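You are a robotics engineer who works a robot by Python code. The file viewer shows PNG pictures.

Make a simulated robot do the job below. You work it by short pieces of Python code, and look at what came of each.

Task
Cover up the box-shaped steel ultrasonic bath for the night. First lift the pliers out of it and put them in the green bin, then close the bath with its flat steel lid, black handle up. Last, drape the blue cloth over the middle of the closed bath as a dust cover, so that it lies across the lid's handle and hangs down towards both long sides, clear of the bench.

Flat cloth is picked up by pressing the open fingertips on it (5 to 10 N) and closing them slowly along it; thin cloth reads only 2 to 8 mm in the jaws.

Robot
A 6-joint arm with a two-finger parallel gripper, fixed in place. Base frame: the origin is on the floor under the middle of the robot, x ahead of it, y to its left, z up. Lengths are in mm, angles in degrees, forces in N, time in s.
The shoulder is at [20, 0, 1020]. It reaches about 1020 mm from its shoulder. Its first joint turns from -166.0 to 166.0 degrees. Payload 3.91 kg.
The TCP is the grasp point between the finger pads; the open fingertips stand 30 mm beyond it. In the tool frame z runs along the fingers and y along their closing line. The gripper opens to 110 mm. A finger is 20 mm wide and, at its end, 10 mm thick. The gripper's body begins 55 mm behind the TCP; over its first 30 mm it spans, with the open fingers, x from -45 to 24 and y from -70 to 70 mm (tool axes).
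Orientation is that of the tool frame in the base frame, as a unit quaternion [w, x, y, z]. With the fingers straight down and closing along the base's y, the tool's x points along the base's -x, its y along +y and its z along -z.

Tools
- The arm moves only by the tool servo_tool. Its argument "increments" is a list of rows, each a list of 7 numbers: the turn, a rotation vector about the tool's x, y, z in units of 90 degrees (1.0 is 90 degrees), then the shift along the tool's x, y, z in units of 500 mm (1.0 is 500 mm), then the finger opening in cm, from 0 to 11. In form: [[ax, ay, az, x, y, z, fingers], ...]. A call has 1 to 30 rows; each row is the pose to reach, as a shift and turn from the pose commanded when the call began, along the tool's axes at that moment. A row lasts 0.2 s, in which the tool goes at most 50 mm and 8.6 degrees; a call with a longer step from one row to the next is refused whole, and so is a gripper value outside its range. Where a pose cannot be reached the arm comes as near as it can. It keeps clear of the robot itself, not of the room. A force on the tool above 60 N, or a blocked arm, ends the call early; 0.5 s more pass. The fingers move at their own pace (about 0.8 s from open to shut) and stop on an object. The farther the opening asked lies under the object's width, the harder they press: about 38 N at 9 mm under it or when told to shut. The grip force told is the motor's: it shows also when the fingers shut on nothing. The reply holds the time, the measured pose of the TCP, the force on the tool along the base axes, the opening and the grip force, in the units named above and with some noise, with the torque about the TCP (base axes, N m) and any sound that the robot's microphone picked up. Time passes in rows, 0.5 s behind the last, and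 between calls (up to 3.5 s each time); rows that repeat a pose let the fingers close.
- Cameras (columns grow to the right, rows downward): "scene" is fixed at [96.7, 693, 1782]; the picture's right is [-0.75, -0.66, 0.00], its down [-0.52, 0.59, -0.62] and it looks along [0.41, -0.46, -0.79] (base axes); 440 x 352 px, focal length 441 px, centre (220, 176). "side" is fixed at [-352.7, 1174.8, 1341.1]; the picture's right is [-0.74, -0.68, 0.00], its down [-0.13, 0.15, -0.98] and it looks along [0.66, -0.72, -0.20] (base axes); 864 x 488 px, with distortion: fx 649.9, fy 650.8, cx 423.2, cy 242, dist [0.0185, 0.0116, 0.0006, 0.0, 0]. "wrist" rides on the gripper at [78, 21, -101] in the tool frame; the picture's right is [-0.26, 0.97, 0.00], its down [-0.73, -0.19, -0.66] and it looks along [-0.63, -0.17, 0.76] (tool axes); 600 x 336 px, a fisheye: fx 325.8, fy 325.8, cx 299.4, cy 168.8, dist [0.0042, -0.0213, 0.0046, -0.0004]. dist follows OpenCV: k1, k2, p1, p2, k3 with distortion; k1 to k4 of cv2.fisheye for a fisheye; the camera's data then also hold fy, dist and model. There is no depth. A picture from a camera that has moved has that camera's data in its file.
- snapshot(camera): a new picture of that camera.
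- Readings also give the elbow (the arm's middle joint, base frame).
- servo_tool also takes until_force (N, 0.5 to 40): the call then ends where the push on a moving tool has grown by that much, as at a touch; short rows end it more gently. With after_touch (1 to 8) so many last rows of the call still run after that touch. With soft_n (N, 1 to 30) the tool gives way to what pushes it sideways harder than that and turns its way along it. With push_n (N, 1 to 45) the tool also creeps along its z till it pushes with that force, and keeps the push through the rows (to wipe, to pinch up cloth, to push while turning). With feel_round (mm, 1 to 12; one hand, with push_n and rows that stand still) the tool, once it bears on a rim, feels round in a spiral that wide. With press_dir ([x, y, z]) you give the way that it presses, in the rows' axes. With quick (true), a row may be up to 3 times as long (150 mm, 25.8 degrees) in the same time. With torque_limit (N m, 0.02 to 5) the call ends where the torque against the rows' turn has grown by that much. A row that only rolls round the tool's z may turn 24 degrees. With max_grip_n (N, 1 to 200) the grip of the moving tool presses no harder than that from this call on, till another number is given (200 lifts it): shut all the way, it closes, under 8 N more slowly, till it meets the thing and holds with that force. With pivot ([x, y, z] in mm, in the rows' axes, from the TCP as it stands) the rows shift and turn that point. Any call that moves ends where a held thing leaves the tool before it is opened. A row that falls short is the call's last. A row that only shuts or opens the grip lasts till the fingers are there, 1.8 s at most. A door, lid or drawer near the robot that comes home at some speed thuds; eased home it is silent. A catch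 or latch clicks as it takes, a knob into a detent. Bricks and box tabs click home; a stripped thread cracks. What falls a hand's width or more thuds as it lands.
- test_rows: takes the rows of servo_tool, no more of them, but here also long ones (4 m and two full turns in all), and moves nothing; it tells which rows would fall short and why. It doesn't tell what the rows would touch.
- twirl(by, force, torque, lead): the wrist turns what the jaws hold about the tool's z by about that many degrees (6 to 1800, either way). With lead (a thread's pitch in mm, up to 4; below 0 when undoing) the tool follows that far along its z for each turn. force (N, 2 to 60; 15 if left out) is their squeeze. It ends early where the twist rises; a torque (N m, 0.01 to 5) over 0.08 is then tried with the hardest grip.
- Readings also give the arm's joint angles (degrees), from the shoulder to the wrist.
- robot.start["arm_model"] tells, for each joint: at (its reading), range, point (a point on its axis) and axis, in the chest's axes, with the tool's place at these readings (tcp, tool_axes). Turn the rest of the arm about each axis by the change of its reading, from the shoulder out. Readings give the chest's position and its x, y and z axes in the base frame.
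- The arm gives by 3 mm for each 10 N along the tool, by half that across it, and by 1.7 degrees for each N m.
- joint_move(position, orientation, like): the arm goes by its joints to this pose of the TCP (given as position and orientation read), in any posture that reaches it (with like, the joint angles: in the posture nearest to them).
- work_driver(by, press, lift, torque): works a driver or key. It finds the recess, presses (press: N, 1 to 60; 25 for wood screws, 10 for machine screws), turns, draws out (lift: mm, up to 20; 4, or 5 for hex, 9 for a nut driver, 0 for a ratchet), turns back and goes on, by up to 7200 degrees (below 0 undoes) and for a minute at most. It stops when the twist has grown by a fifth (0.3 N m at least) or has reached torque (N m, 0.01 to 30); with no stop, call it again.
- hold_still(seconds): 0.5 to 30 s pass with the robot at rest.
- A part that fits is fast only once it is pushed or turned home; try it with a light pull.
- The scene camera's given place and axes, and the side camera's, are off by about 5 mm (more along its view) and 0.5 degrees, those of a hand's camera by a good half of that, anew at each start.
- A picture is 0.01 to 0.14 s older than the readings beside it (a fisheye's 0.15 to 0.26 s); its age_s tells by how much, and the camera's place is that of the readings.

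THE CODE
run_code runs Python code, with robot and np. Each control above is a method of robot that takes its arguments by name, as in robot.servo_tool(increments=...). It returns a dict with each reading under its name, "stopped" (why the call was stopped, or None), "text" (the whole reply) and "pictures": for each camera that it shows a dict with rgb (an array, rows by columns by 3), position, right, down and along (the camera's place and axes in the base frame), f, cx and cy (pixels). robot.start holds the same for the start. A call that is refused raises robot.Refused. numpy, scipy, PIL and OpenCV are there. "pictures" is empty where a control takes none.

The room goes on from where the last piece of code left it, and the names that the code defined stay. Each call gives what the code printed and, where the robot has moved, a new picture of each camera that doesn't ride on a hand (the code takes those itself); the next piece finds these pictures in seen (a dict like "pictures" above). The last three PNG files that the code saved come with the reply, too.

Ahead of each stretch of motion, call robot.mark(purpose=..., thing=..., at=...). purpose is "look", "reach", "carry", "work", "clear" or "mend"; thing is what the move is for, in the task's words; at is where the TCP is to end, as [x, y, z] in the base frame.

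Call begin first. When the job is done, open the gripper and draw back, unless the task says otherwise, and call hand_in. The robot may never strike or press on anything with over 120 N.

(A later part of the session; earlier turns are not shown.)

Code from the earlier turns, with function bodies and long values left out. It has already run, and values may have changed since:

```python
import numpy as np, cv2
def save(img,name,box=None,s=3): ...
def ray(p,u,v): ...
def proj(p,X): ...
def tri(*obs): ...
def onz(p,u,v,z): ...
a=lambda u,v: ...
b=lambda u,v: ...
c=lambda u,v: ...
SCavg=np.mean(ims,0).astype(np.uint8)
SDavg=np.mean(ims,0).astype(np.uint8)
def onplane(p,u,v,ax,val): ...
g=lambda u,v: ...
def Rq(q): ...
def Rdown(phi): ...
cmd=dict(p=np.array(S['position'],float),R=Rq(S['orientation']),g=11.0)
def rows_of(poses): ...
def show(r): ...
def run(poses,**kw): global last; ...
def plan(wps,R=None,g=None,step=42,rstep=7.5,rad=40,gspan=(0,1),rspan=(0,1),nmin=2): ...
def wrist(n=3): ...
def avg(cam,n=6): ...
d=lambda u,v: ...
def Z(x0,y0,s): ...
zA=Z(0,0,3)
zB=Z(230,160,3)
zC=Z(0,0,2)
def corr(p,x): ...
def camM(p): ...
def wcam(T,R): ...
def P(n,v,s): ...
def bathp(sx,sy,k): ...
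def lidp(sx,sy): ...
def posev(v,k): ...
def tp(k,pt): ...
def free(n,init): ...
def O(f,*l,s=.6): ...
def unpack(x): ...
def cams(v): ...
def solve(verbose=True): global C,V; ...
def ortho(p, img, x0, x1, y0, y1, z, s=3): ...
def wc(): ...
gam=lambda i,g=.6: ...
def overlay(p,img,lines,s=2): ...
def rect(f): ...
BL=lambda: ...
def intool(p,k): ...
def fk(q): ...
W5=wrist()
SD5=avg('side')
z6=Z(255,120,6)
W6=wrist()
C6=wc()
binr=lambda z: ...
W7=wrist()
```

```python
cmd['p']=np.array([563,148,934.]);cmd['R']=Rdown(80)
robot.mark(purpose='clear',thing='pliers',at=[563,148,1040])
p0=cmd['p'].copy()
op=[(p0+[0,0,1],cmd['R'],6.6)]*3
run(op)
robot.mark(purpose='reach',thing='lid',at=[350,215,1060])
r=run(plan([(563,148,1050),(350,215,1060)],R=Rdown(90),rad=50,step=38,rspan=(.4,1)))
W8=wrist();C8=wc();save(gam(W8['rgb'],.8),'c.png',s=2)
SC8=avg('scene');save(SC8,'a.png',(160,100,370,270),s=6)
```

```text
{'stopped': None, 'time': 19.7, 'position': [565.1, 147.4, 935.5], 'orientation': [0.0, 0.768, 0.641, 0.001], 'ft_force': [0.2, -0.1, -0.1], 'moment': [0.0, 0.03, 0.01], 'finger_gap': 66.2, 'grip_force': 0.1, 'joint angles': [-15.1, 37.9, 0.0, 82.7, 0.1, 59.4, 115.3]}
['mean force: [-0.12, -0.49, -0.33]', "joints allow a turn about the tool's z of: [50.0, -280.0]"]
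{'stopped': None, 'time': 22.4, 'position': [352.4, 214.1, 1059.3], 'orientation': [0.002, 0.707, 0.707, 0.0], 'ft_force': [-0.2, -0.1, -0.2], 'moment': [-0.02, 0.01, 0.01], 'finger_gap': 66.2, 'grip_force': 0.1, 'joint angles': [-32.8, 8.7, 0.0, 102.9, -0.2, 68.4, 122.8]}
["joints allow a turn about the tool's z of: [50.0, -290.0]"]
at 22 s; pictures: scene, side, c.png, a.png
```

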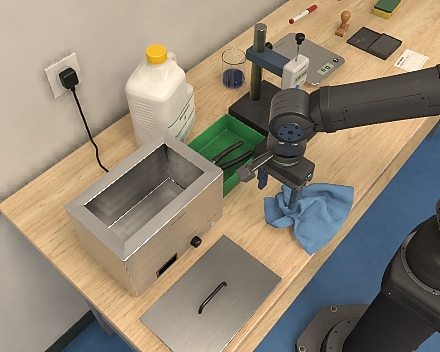

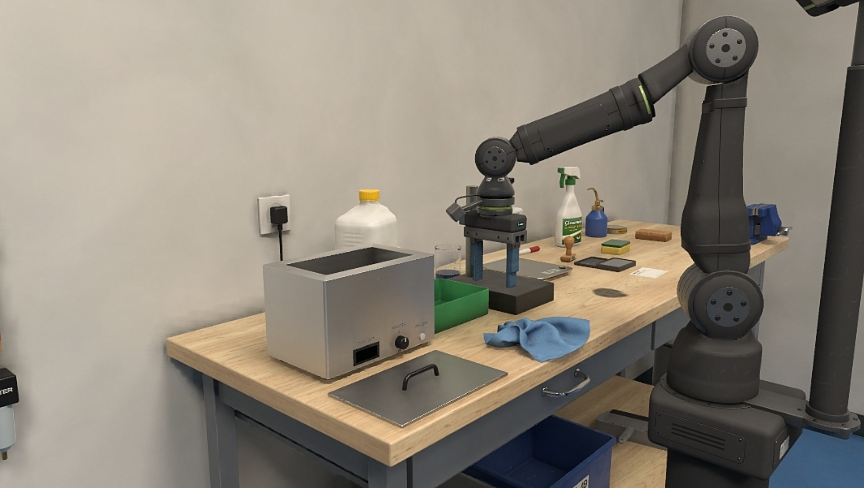

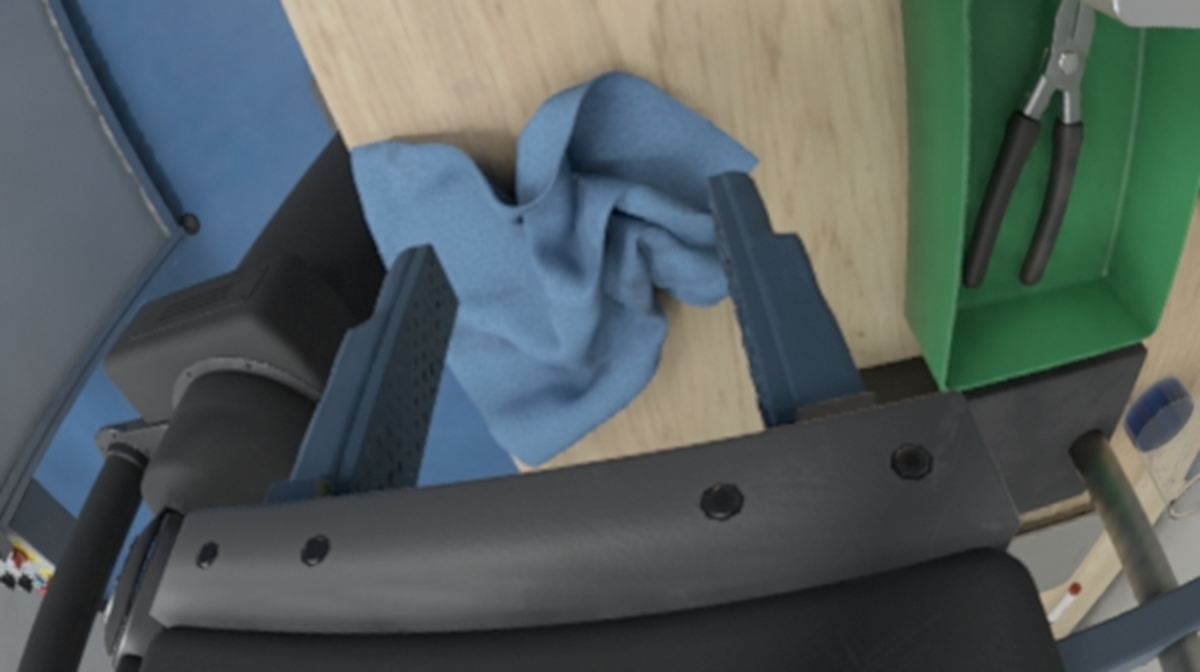

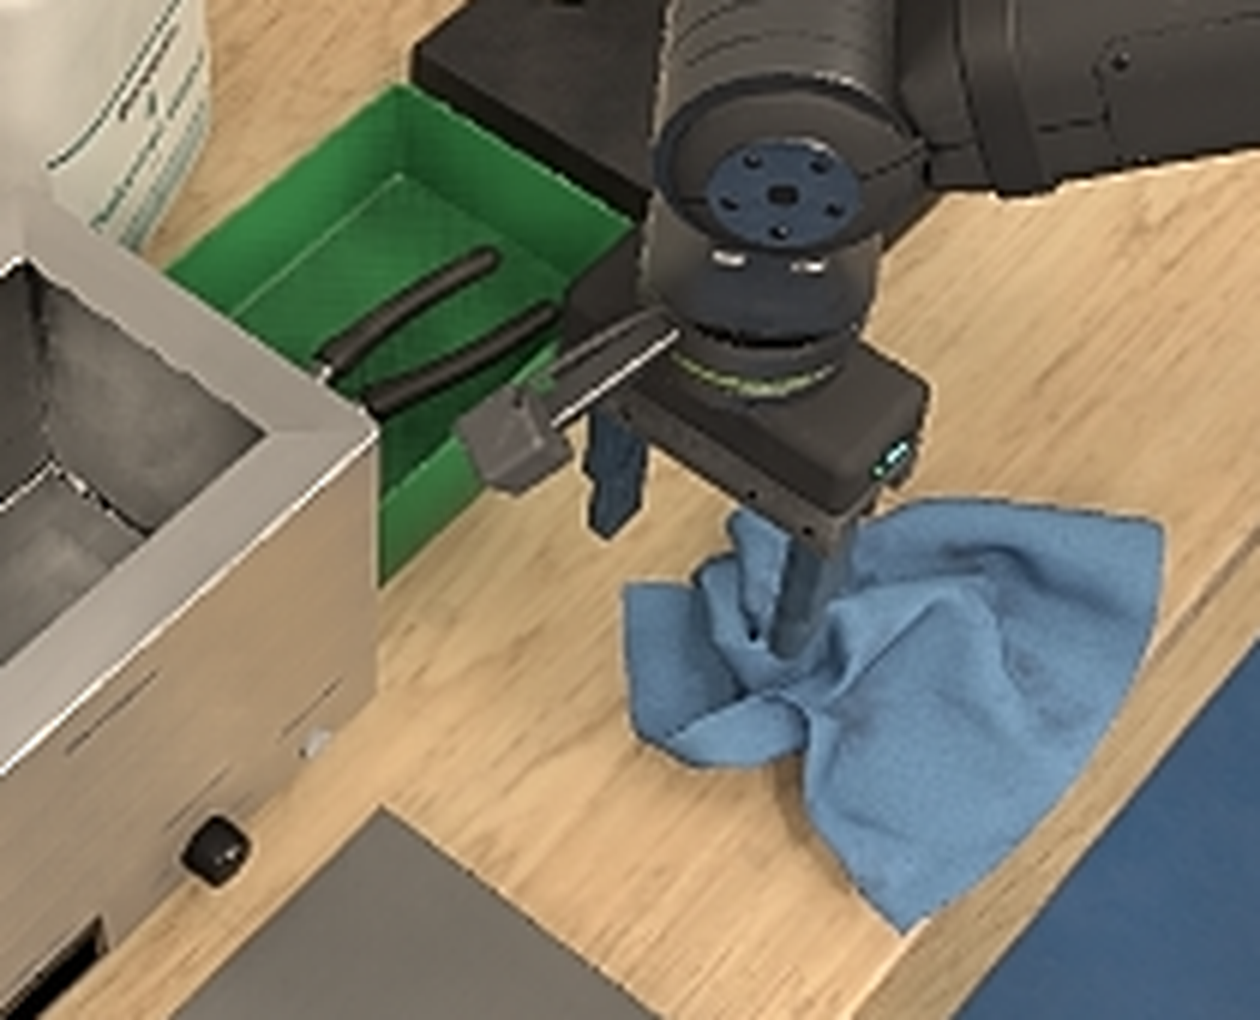

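```python
print('bar',tri((C['sc'],*zA(638,882)),(C['sd'],*zB(572,632)),(C[0],*zC(740,236))))
robot.mark(purpose='reach',thing='lid',at=[340,431,945])
r=run(plan([(340,431,1045),(340,431,1000)],g=4.0,rad=30,step=38))
W9=wrist();C9=wc()
LL=lambda:rect(lambda a_,b_:lidp(a_,b_)(V))
save(overlay(C9,gam(W9['rgb'],.8),LL()+[([340,400,929],[340,462,929])]),'c.png',s=1)
```

```text
bar (array([342. , 429.6, 923.2]), [0.2, 0.2, 0.3])
{'stopped': None, 'time': 24.6, 'position': [340.9, 430.8, 998.2], 'orientation': [0.001, 0.707, 0.707, -0.002], 'ft_force': [-0.2, 0.5, -0.8], 'moment': [0.01, 0.02, 0.01], 'finger_gap': 40.8, 'grip_force': 0.1, 'joint angles': [-53.4, 30.5, 0.0, 84.2, -0.1, 65.6, 143.5]}
["joints allow a turn about the tool's z of: [30.0, -310.0]"]
at 25 s; pictures: scene, side, c.png
```

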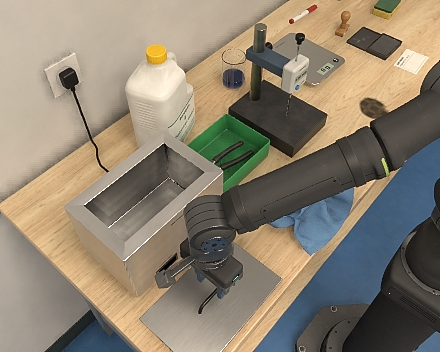

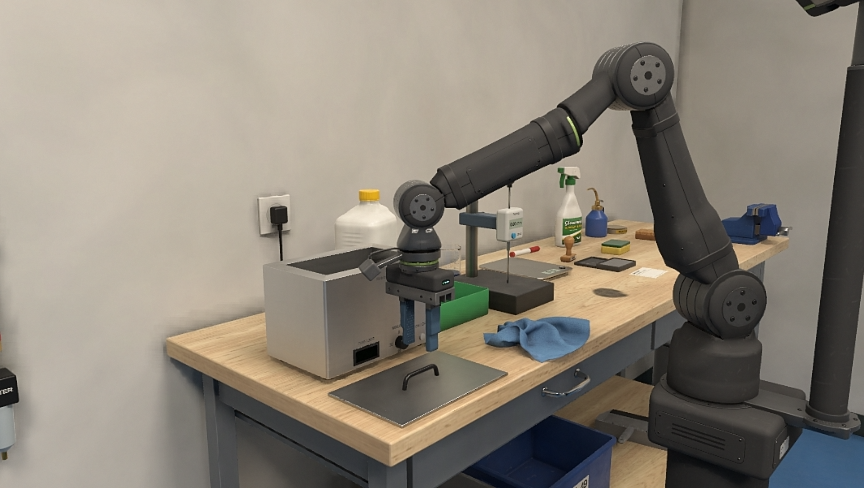

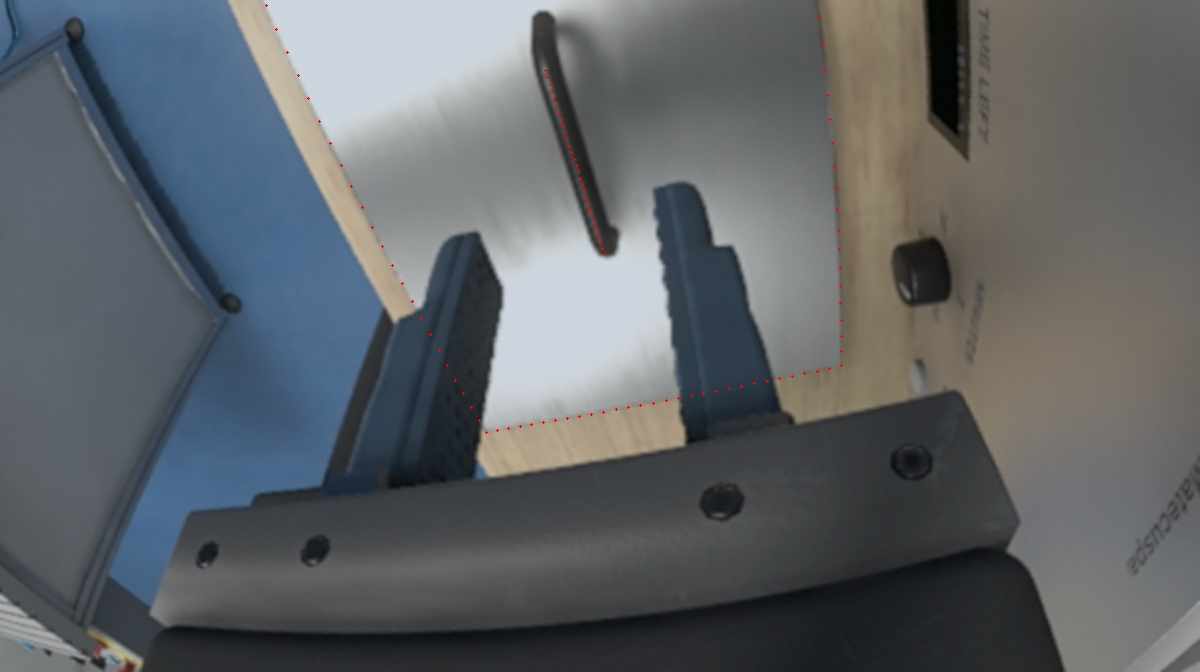

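```python
r=run(plan([(340,431,940.5)],g=3.4,step=18))
r=run([(cmd['p'],cmd['R'],0.)]*5,max_grip_n=45)
W10=wrist();C10=wc()
save(overlay(C10,gam(W10['rgb'],.8),LL()+[([340,400,924],[340,462,924])]),'c.png',s=1)
```

```text
{'stopped': None, 'time': 26.2, 'position': [340.3, 429.3, 940.8], 'orientation': [0.002, 0.707, 0.707, 0.002], 'ft_force': [0.8, 0.4, 0.9], 'moment': [0.0, 0.0, -0.02], 'finger_gap': 35.2, 'grip_force': 0.0, 'joint angles': [-53.4, 34.6, 0.0, 87.7, -0.2, 57.6, 143.6]}
["joints allow a turn about the tool's z of: [30.0, -310.0]"]
{'stopped': None, 'time': 27.8, 'position': [340.4, 429.3, 940.9], 'orientation': [0.002, 0.707, 0.707, 0.002], 'ft_force': [-0.1, 0.0, 0.8], 'moment': [0.02, 0.03, -0.02], 'finger_gap': 0.0, 'grip_force': 29.9, 'joint angles': [-53.4, 34.5, 0.0, 87.7, -0.2, 57.6, 143.6]}
['mean force: [0.06, 0.04, 0.08]', "joints allow a turn about the tool's z of: [30.0, -310.0]"]
at 28 s; pictures: scene, side, c.png
```

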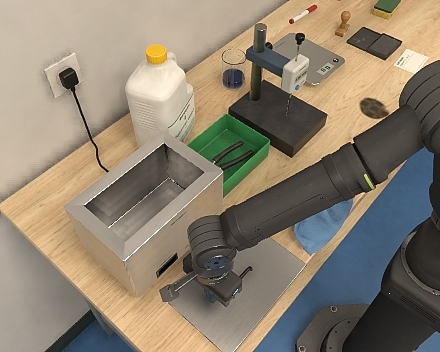

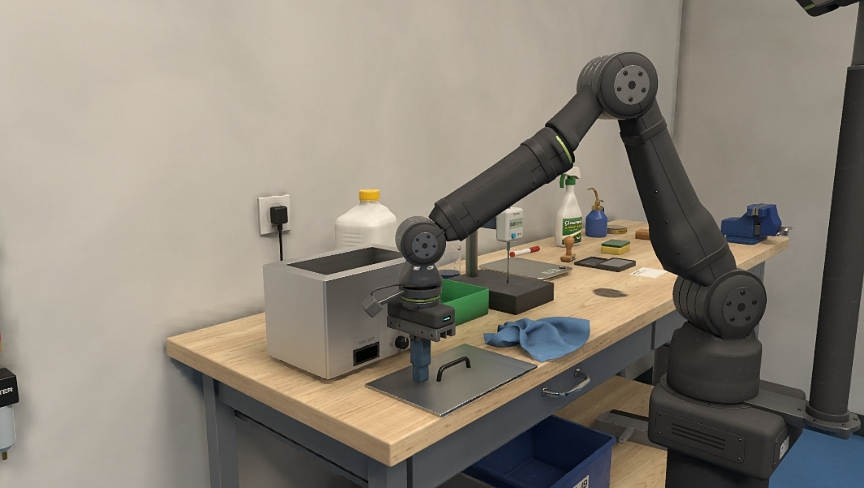

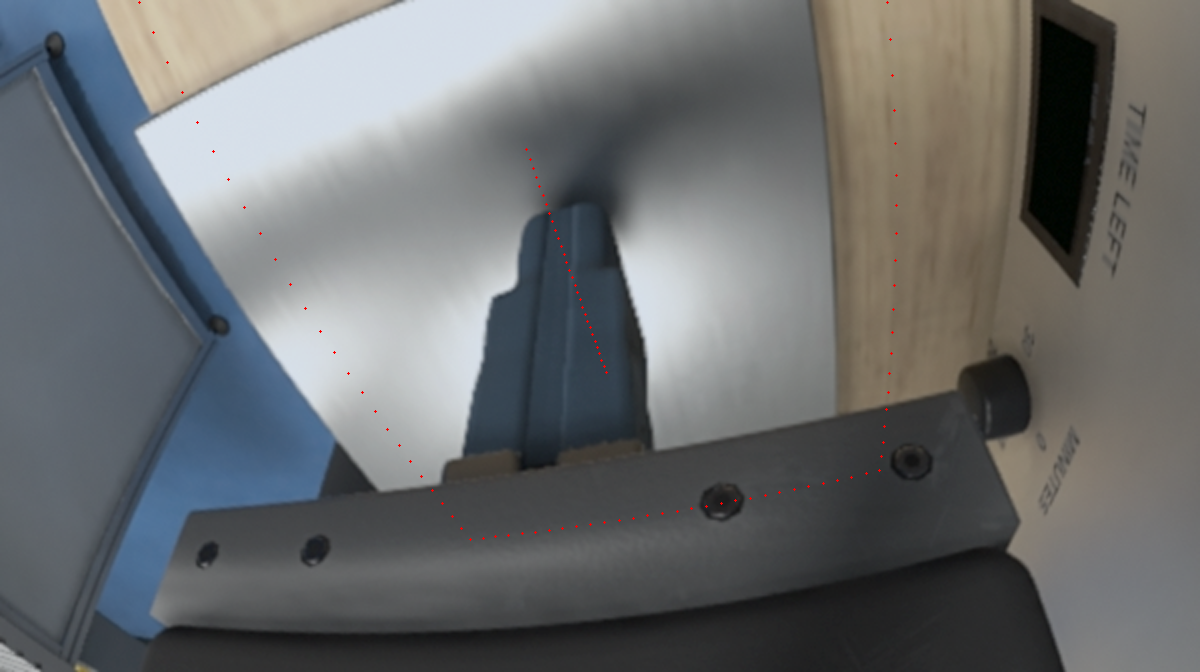

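```python
SC10=avg('scene');SD10=avg('side')
save(SC10,'a.png',(150,220,320,352),s=7);save(SD10,'b.png',(355,320,555,430),s=6)
print(np.abs(SC10.astype(float)-seen['scene']['rgb']).mean())
save(np.hstack([ortho(C['sc'],SC10,200,450,200,560,902.5,2),ortho(C['sd'],SD10,200,450,200,560,902.5,2)]),'c.png',s=1)
for uv in[(134,131),(410,0),(808,0),(836,410),(378,490)]: print(onz(C10,*zC(*uv),902.5))
```

```text
0.7146328340220386
[236.5 495.2 902.5]
[322.2 495.  902.5]
[403.9 473.8 902.5]
[404.1 342.1 902.5]
[236.2 340.9 902.5]
at 28 s; pictures: a.png, b.png, c.png
```

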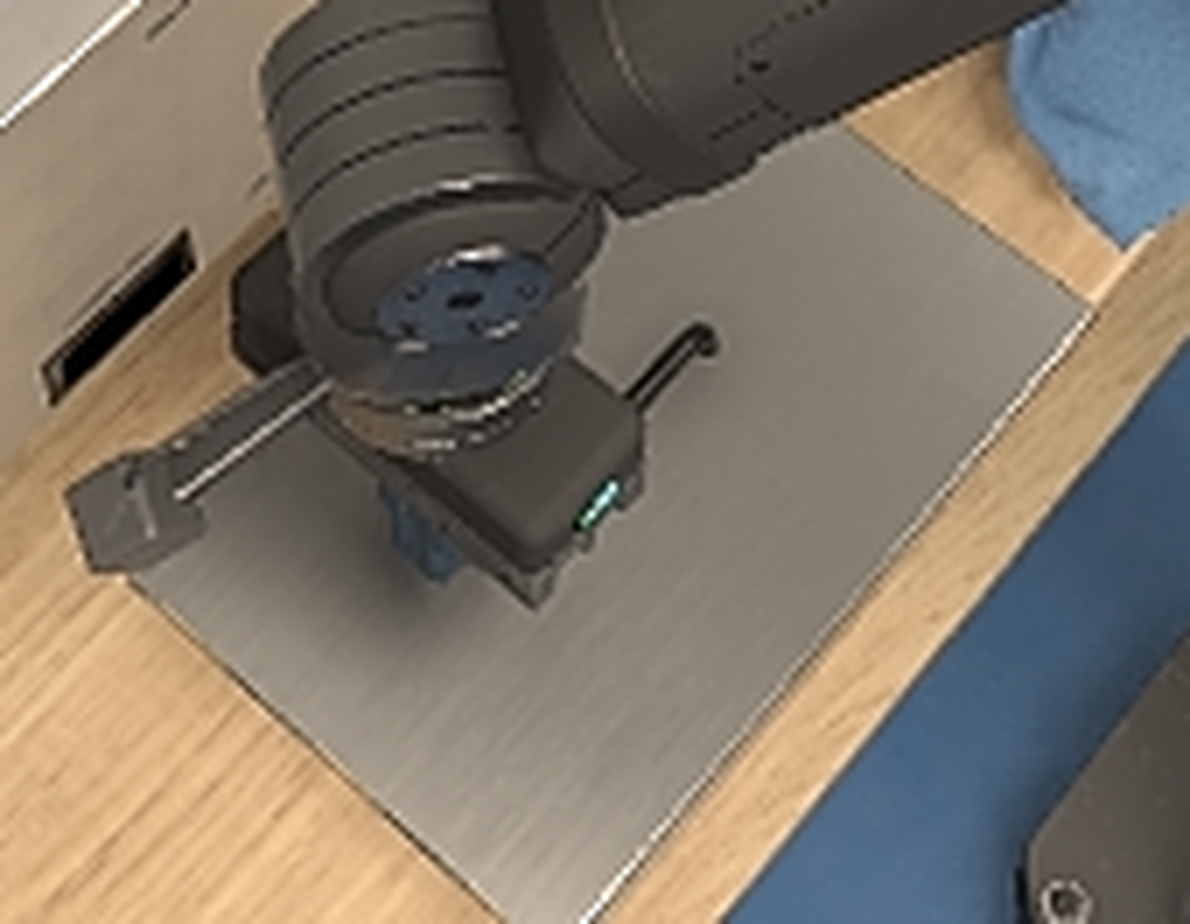

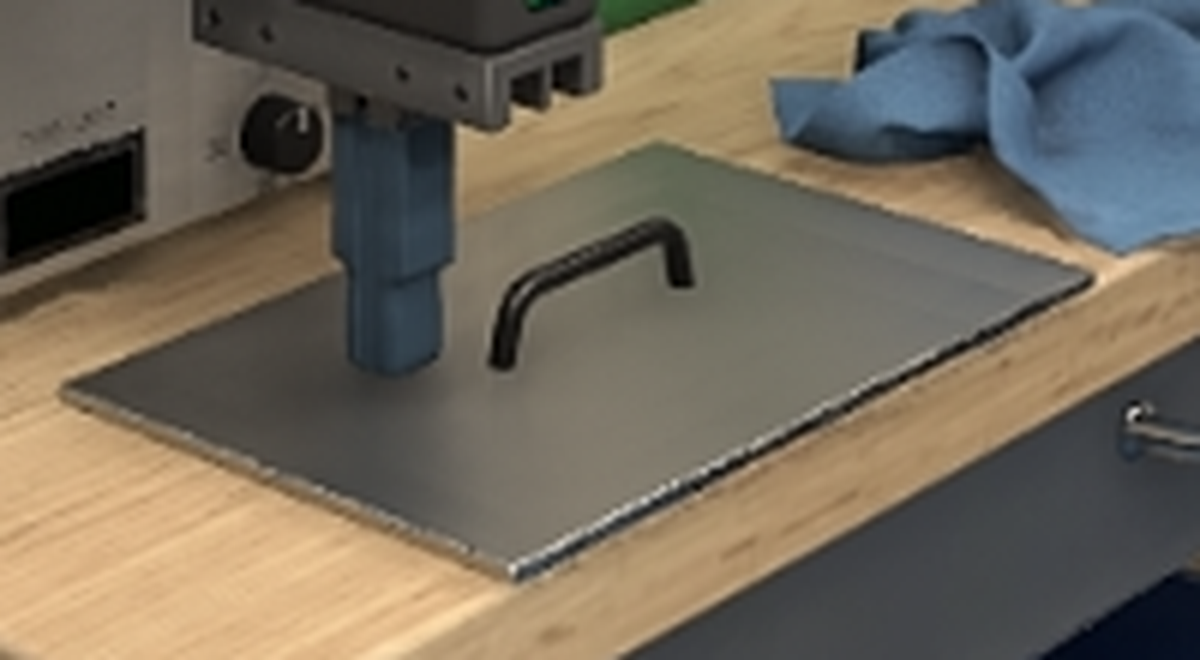

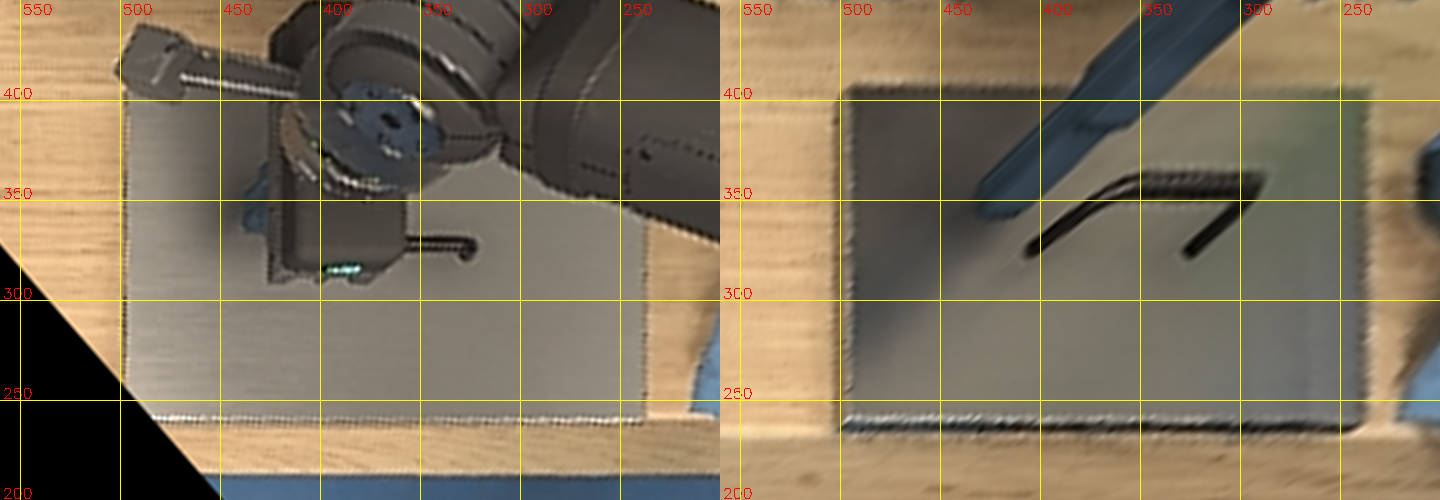

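```python
V['lid'][:2]=[321,366.5]
robot.mark(purpose='mend',thing='lid',at=[321,366.5,941])
r=run(plan([(336,426,972),(321,366.5,972),(321,366.5,940.5)],g=4.0,gspan=(0,.25),rad=20,step=18))
W11=wrist();C11=wc()
save(overlay(C11,gam(W11['rgb'],.8),LL()+[([321,335,924],[321,397,924])]),'c.png',s=1)
```

```text
{'stopped': None, 'time': 30.0, 'position': [320.8, 366.1, 939.7], 'orientation': [0.002, 0.707, 0.707, 0.002], 'ft_force': [0.2, 0.3, -0.5], 'moment': [0.01, 0.02, -0.03], 'finger_gap': 39.6, 'grip_force': 0.0, 'joint angles': [-50.7, 27.6, 0.0, 98.6, -0.2, 53.6, 140.9]}
["joints allow a turn about the tool's z of: [30.0, -310.0]"]
at 30 s; pictures: scene, side, c.png
```

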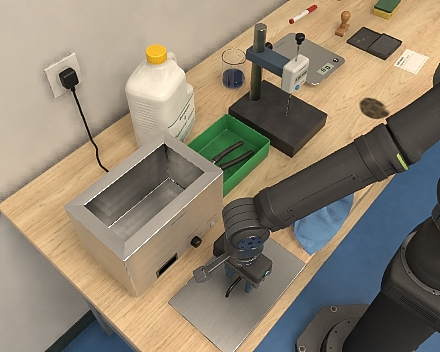

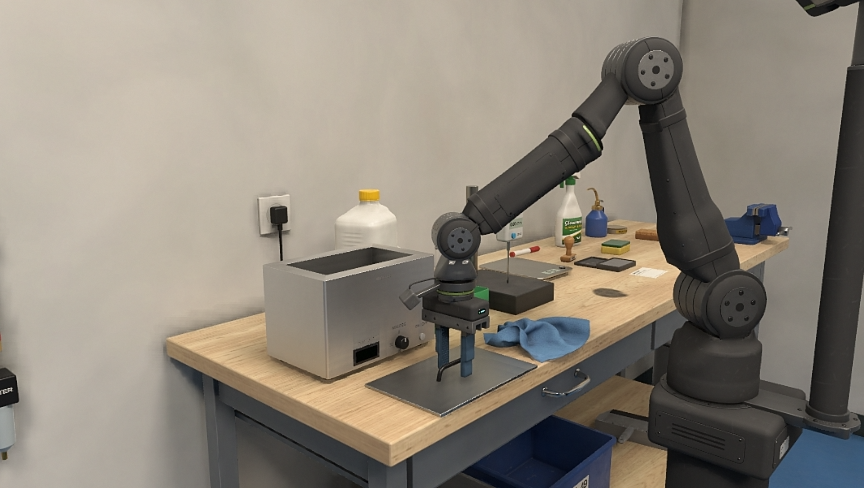

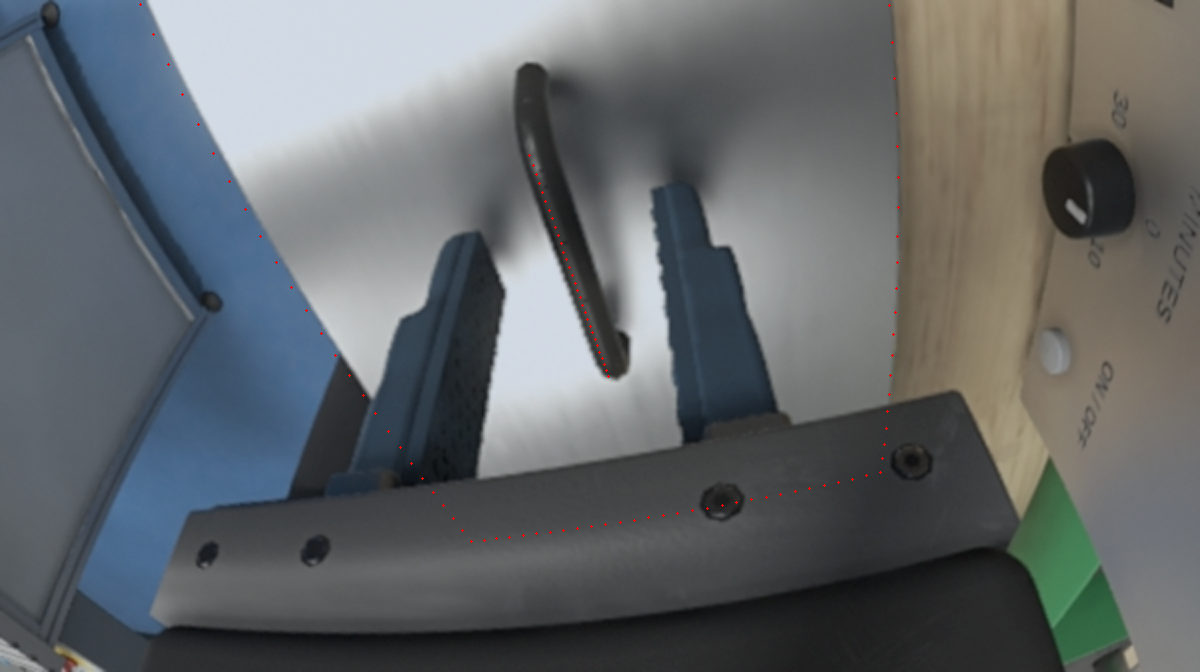

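```python
robot.mark(purpose='reach',thing='lid',at=[321,366.5,941])
r=run([(cmd['p']+[.7,0,0],cmd['R'],0.)]*5,max_grip_n=60)
W12=wrist();C12=wc()
save(overlay(C12,gam(W12['rgb'],.8),LL()),'c.png',s=1)
```

```text
{'stopped': None, 'time': 31.5, 'position': [320.5, 368.3, 940.4], 'orientation': [0.002, 0.707, 0.707, 0.002], 'ft_force': [0.1, 0.8, 1.1], 'moment': [-0.17, -0.01, -0.08], 'finger_gap': 7.2, 'grip_force': 38.4, 'joint angles': [-50.7, 27.7, 0.0, 98.4, -0.2, 53.7, 140.9]}
['mean force: [0.02, 0.18, 0.39]', "joints allow a turn about the tool's z of: [30.0, -310.0]"]
at 32 s; pictures: scene, side, c.png
```

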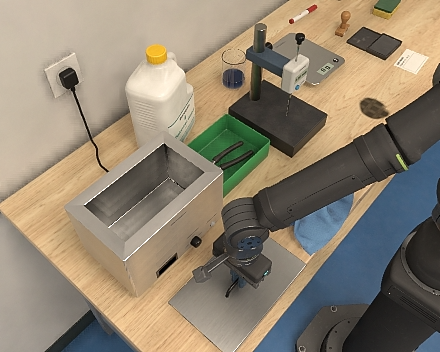

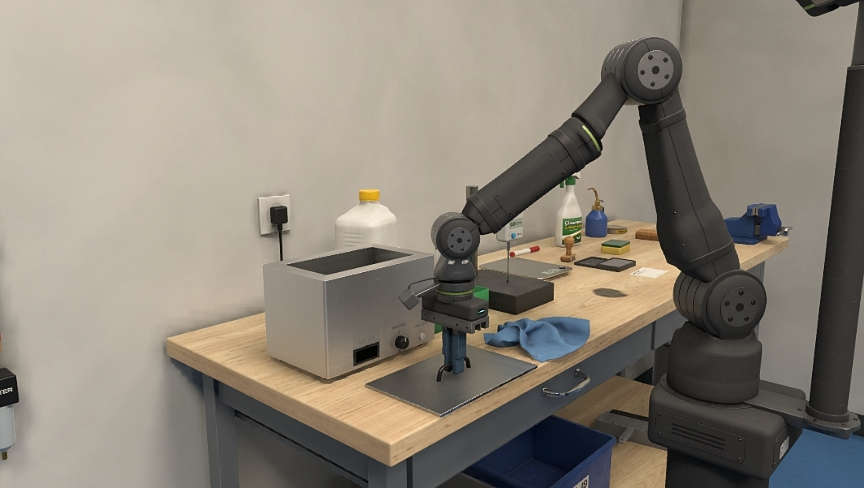

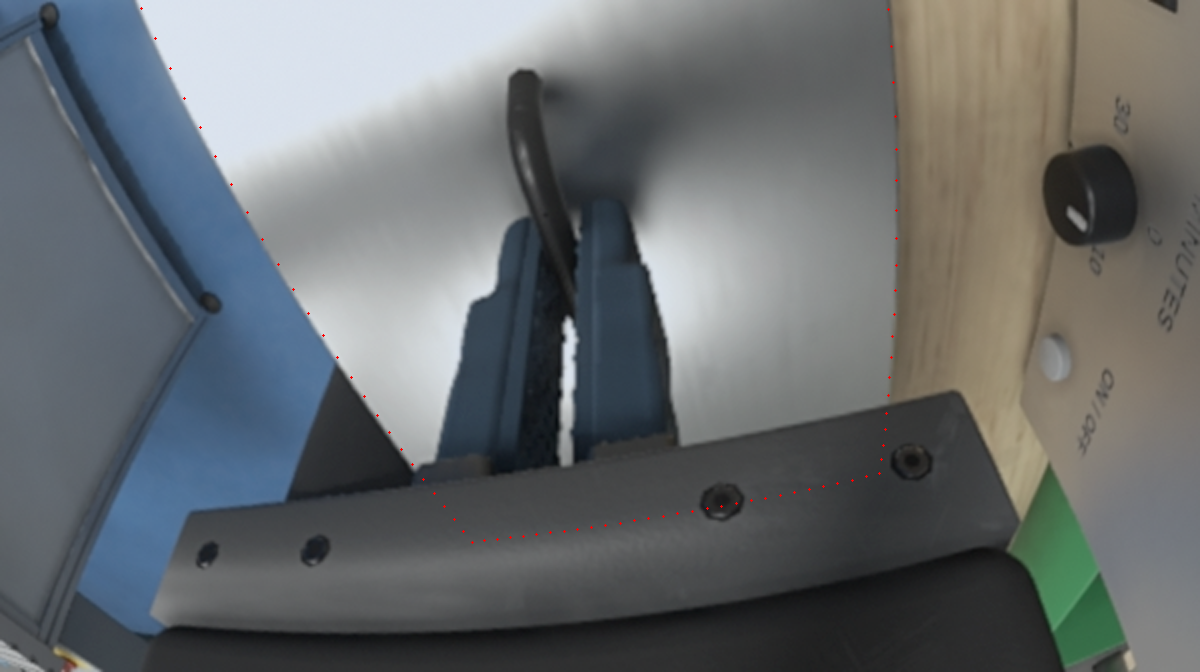

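```python
robot.mark(purpose='carry',thing='lid',at=[542,401,1117])
r=run(plan([(321.7,366.5,1160),(542,401,1160),(542,401,1134)],rad=45,step=28))
W13=wrist();C13=wc()
save(overlay(C13,gam(W13['rgb'],.8),BL()[:4]),'c.png',s=1)
SC13=avg('scene');SD13=avg('side')
save(SC13,'a.png',(50,110,230,280),s=7);save(SD13,'b.png',(255,200,445,300),s=7)
```

```text
{'stopped': None, 'time': 35.6, 'position': [540.1, 399.6, 1135.3], 'orientation': [0.0, 0.707, 0.707, 0.0], 'ft_force': [0.0, 0.0, -1.8], 'moment': [-0.01, 0.01, 0.02], 'finger_gap': 7.2, 'grip_force': 37.8, 'joint angles': [-37.5, 41.3, 0.0, 46.7, -0.1, 92.0, 127.5]}
["joints allow a turn about the tool's z of: [40.0, -300.0]"]
at 36 s; pictures: scene, side, c.png, a.png, b.png
```

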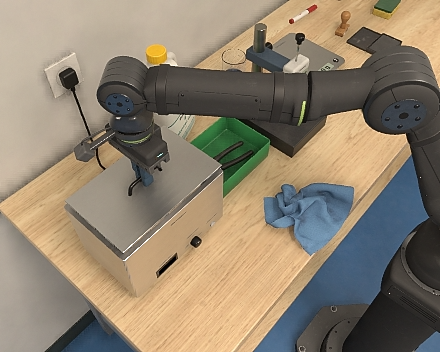

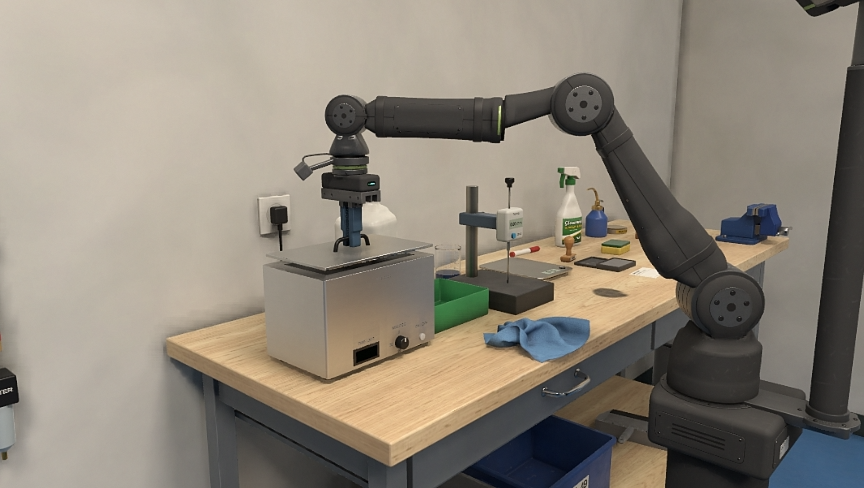

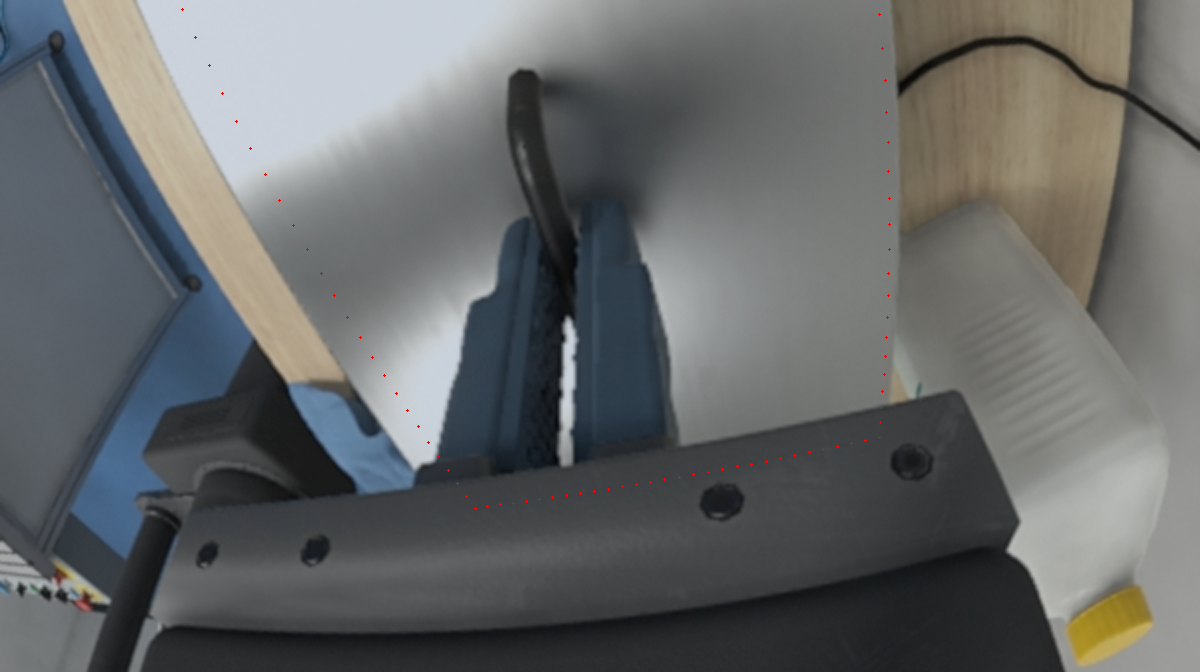

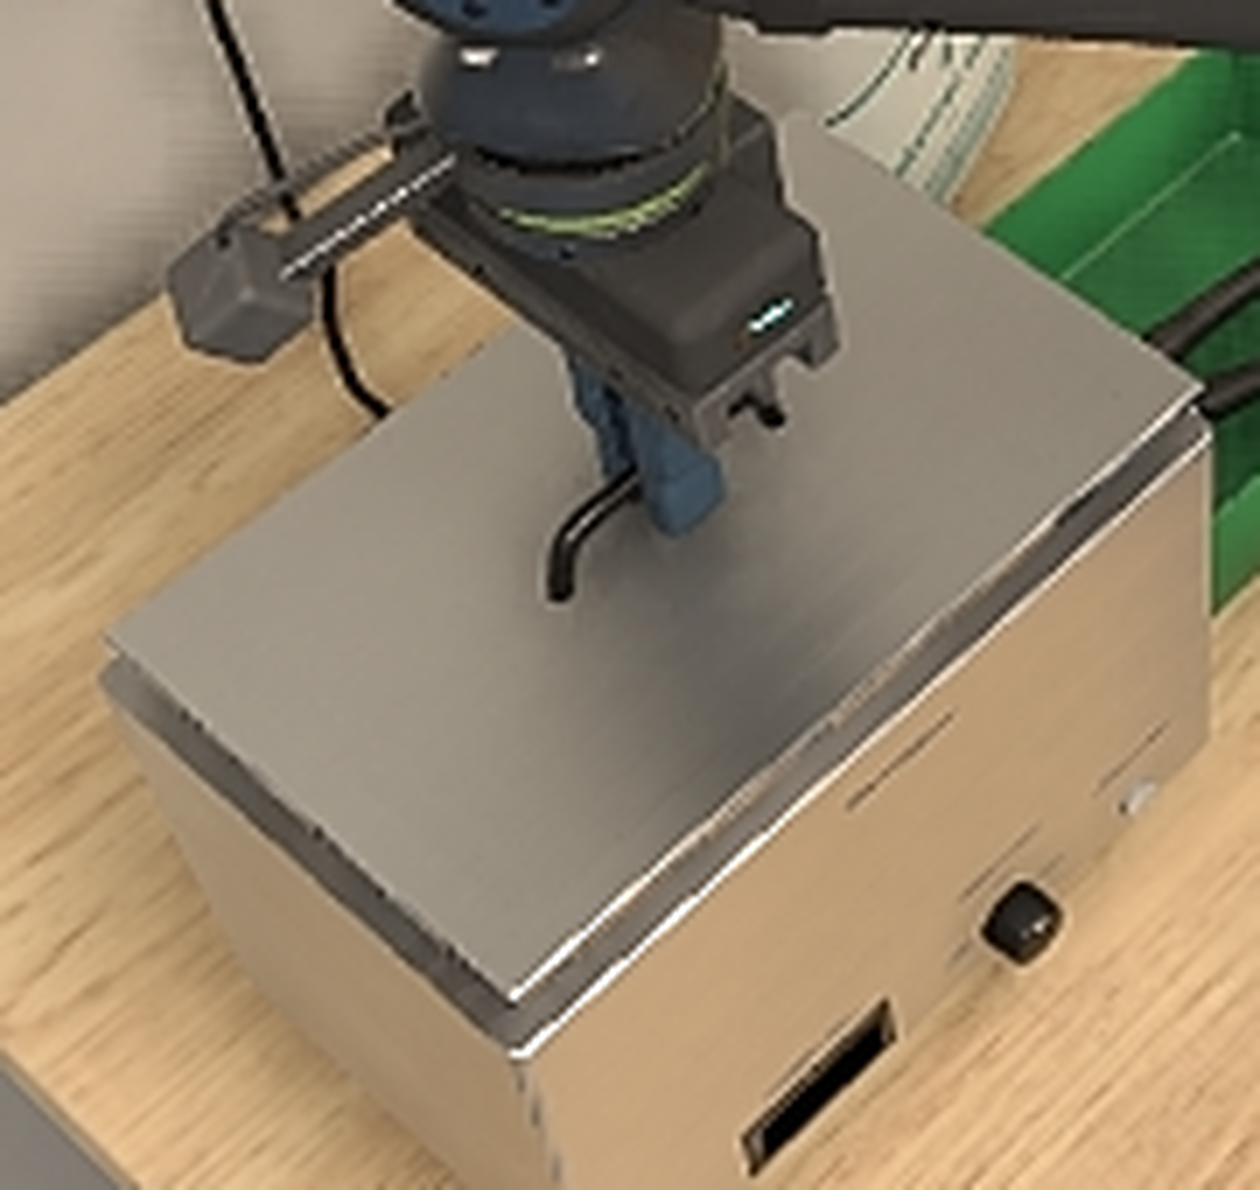

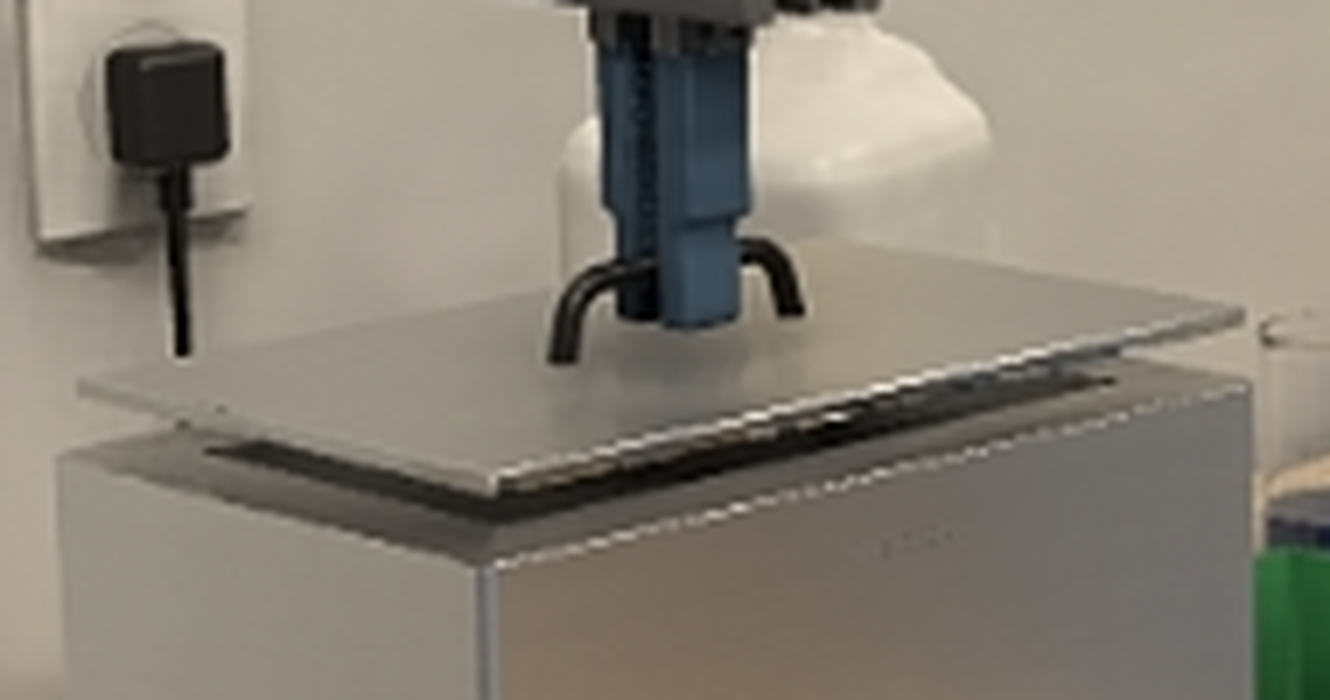

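```python
za=Z(50,110,7);zb=Z(255,200,7)
q=[tri((C['sc'],*za(*u)),(C['sd'],*zb(*v)))[0] for u,v in[((103,637),(78,383)),((513,997),(495,474)),((1205,388),(1246,309))]]
cen=(q[0]+q[2])/2;print(q,cen)
off=np.clip(V['bath'][:2]-cen[:2],-4,4);print(off)
p=cmd['p']+[*off,0]
r=run([(np.array([p[0],p[1],z]),cmd['R'],0.) for z in [1129,1125,1122,1119.5,1117,1115,1113,1111]],until_force=4)
SC14=avg('scene');SD14=avg('side')
save(SC14,'a.png',(50,110,230,280),s=7);save(SD14,'b.png',(255,200,445,300),s=7)
```

```text
[array([ 623.2,  529. , 1096.5]), array([ 458. ,  528.2, 1098.3]), array([ 456.7,  270. , 1097.6])] [ 539.95  399.5  1097.05]
[2.12331357 0.84372766]
{'stopped': "stopped in row 6: the force on the tool changed by as much as was asked; the commanded pose now lies on the row's line, as far along as the tool got", 'time': 37.3, 'position': [543.9, 400.8, 1120.8], 'orientation': [0.0, 0.707, 0.707, 0.0], 'ft_force': [0.2, 0.5, -2.0], 'moment': [0.0, 0.01, 0.03], 'finger_gap': 7.2, 'grip_force': 38.0, 'joint angles': [-37.5, 42.1, 0.0, 47.4, -0.1, 90.5, 127.5]}
["joints allow a turn about the tool's z of: [40.0, -300.0]", "stopped in row 6: the force on the tool changed by as much as was asked; the commanded pose now lies on the row's line, as far along as the tool got"]
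at 37 s; pictures: scene, side, a.png, b.png
```

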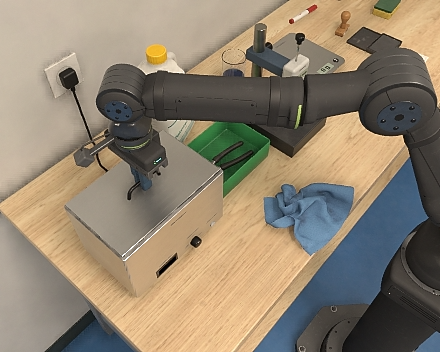

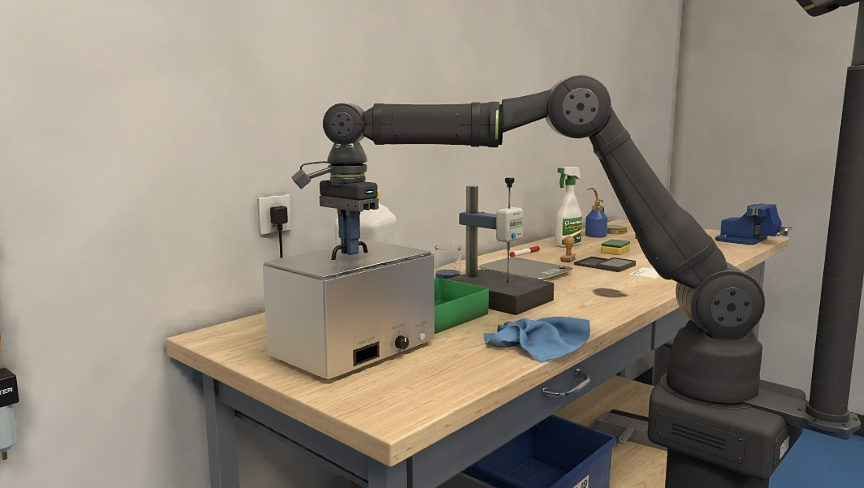

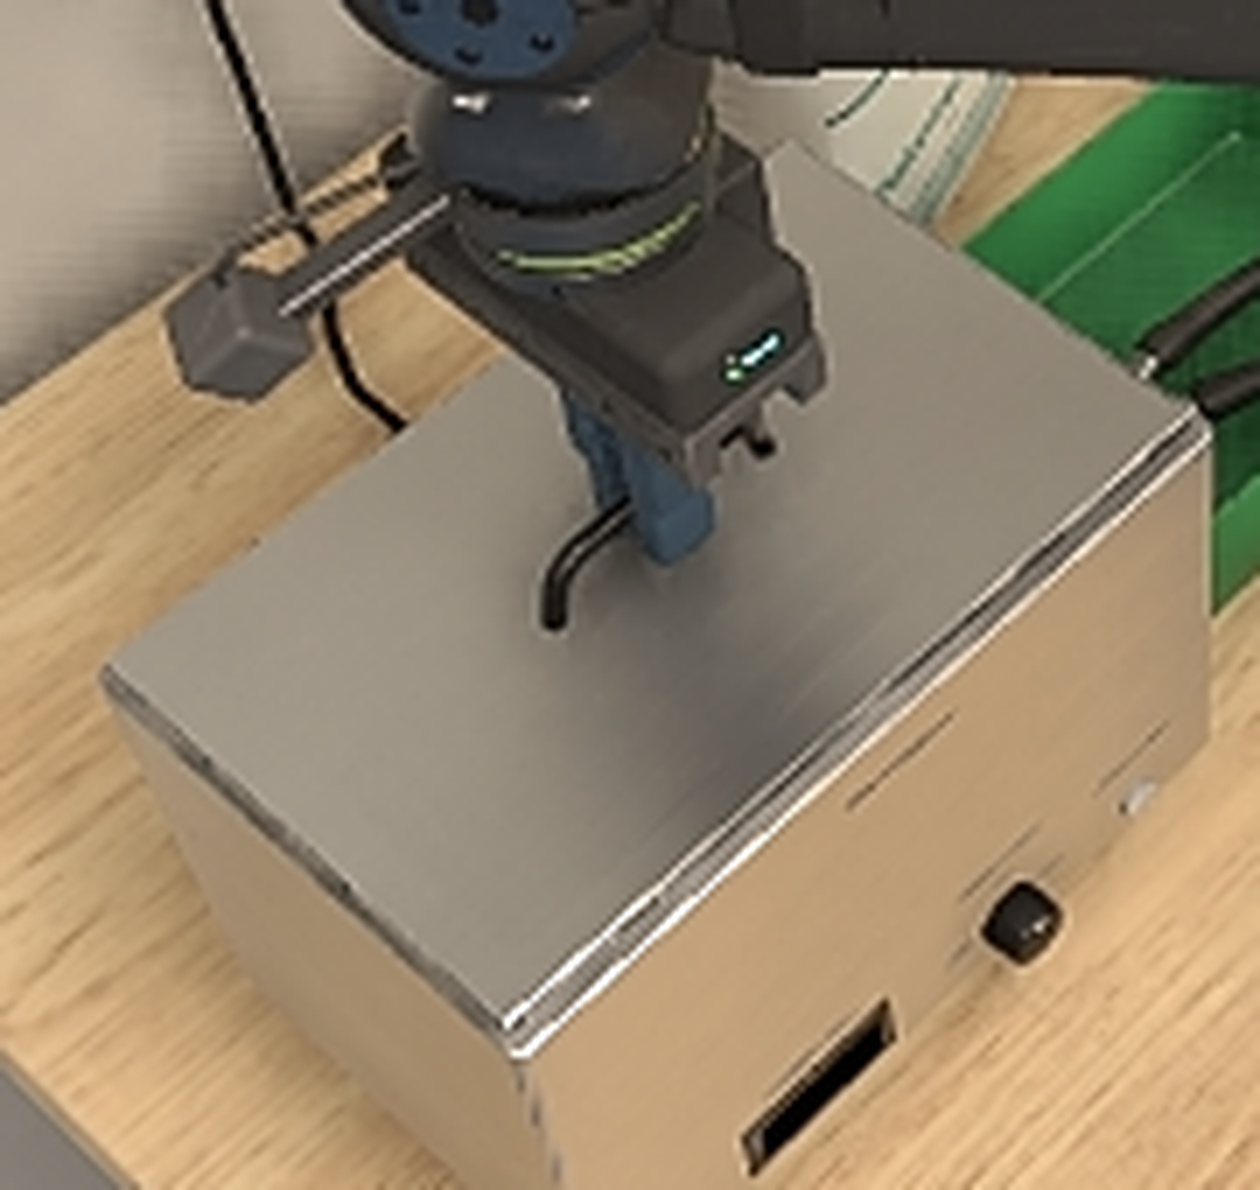

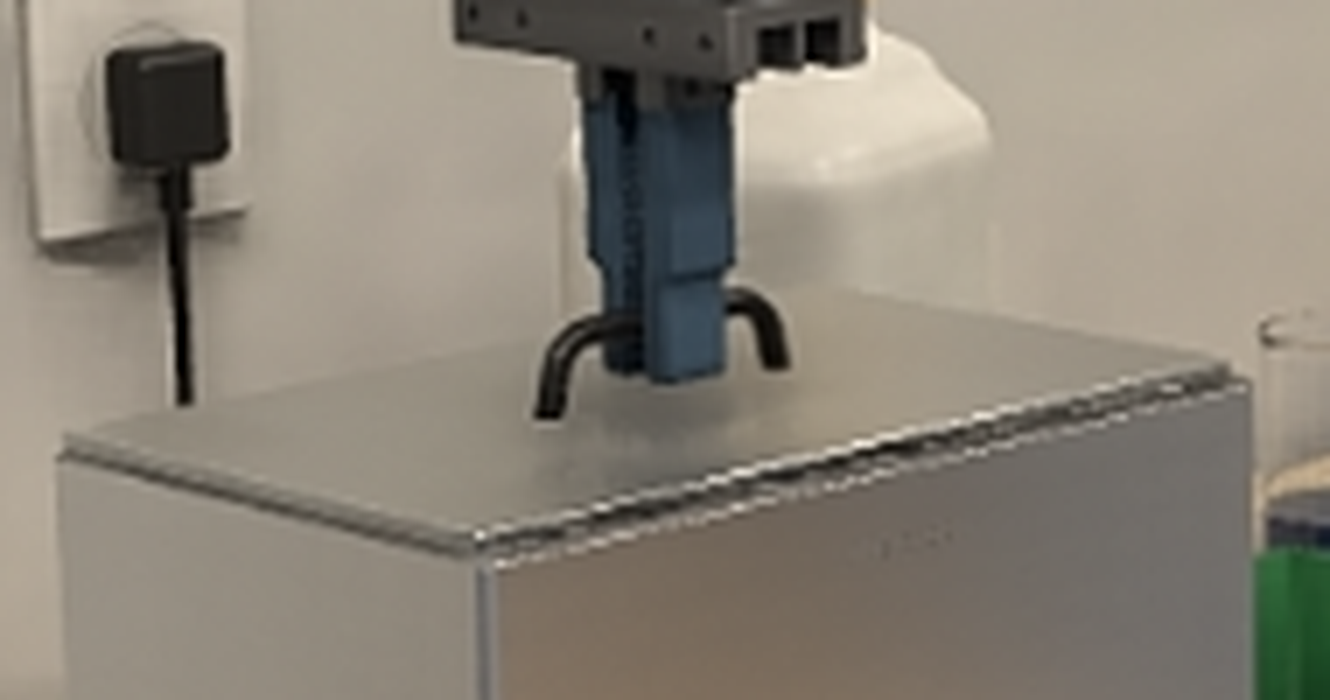

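```python
def enh(i): 
    l=cv2.cvtColor(i,cv2.COLOR_RGB2LAB);l[...,0]=cv2.createCLAHE(3,(3,3)).apply(l[...,0]);return cv2.cvtColor(l,cv2.COLOR_LAB2RGB)
save(np.hstack([ortho(C8,gam(W8['rgb'],.8),220,460,-30,240,912,3),ortho(C['sc'],SCavg,220,460,-30,240,912,3)]),'a.png',s=1)
save(enh(W6['rgb'][85:265,10:175].copy()),'b.png',s=6)
A_=cv2.resize(enh(SCavg[175:262,255:360].copy()),None,fx=10,fy=10,interpolation=cv2.INTER_CUBIC)
B_=cv2.resize(enh(SDavg[308:368,478:595].copy()),None,fx=9,fy=9,interpolation=cv2.INTER_CUBIC)[:,:1050]
save(np.vstack([A_,B_]),'c.png',s=1)
```

```text
at 37 s; pictures: a.png, b.png, c.png
```

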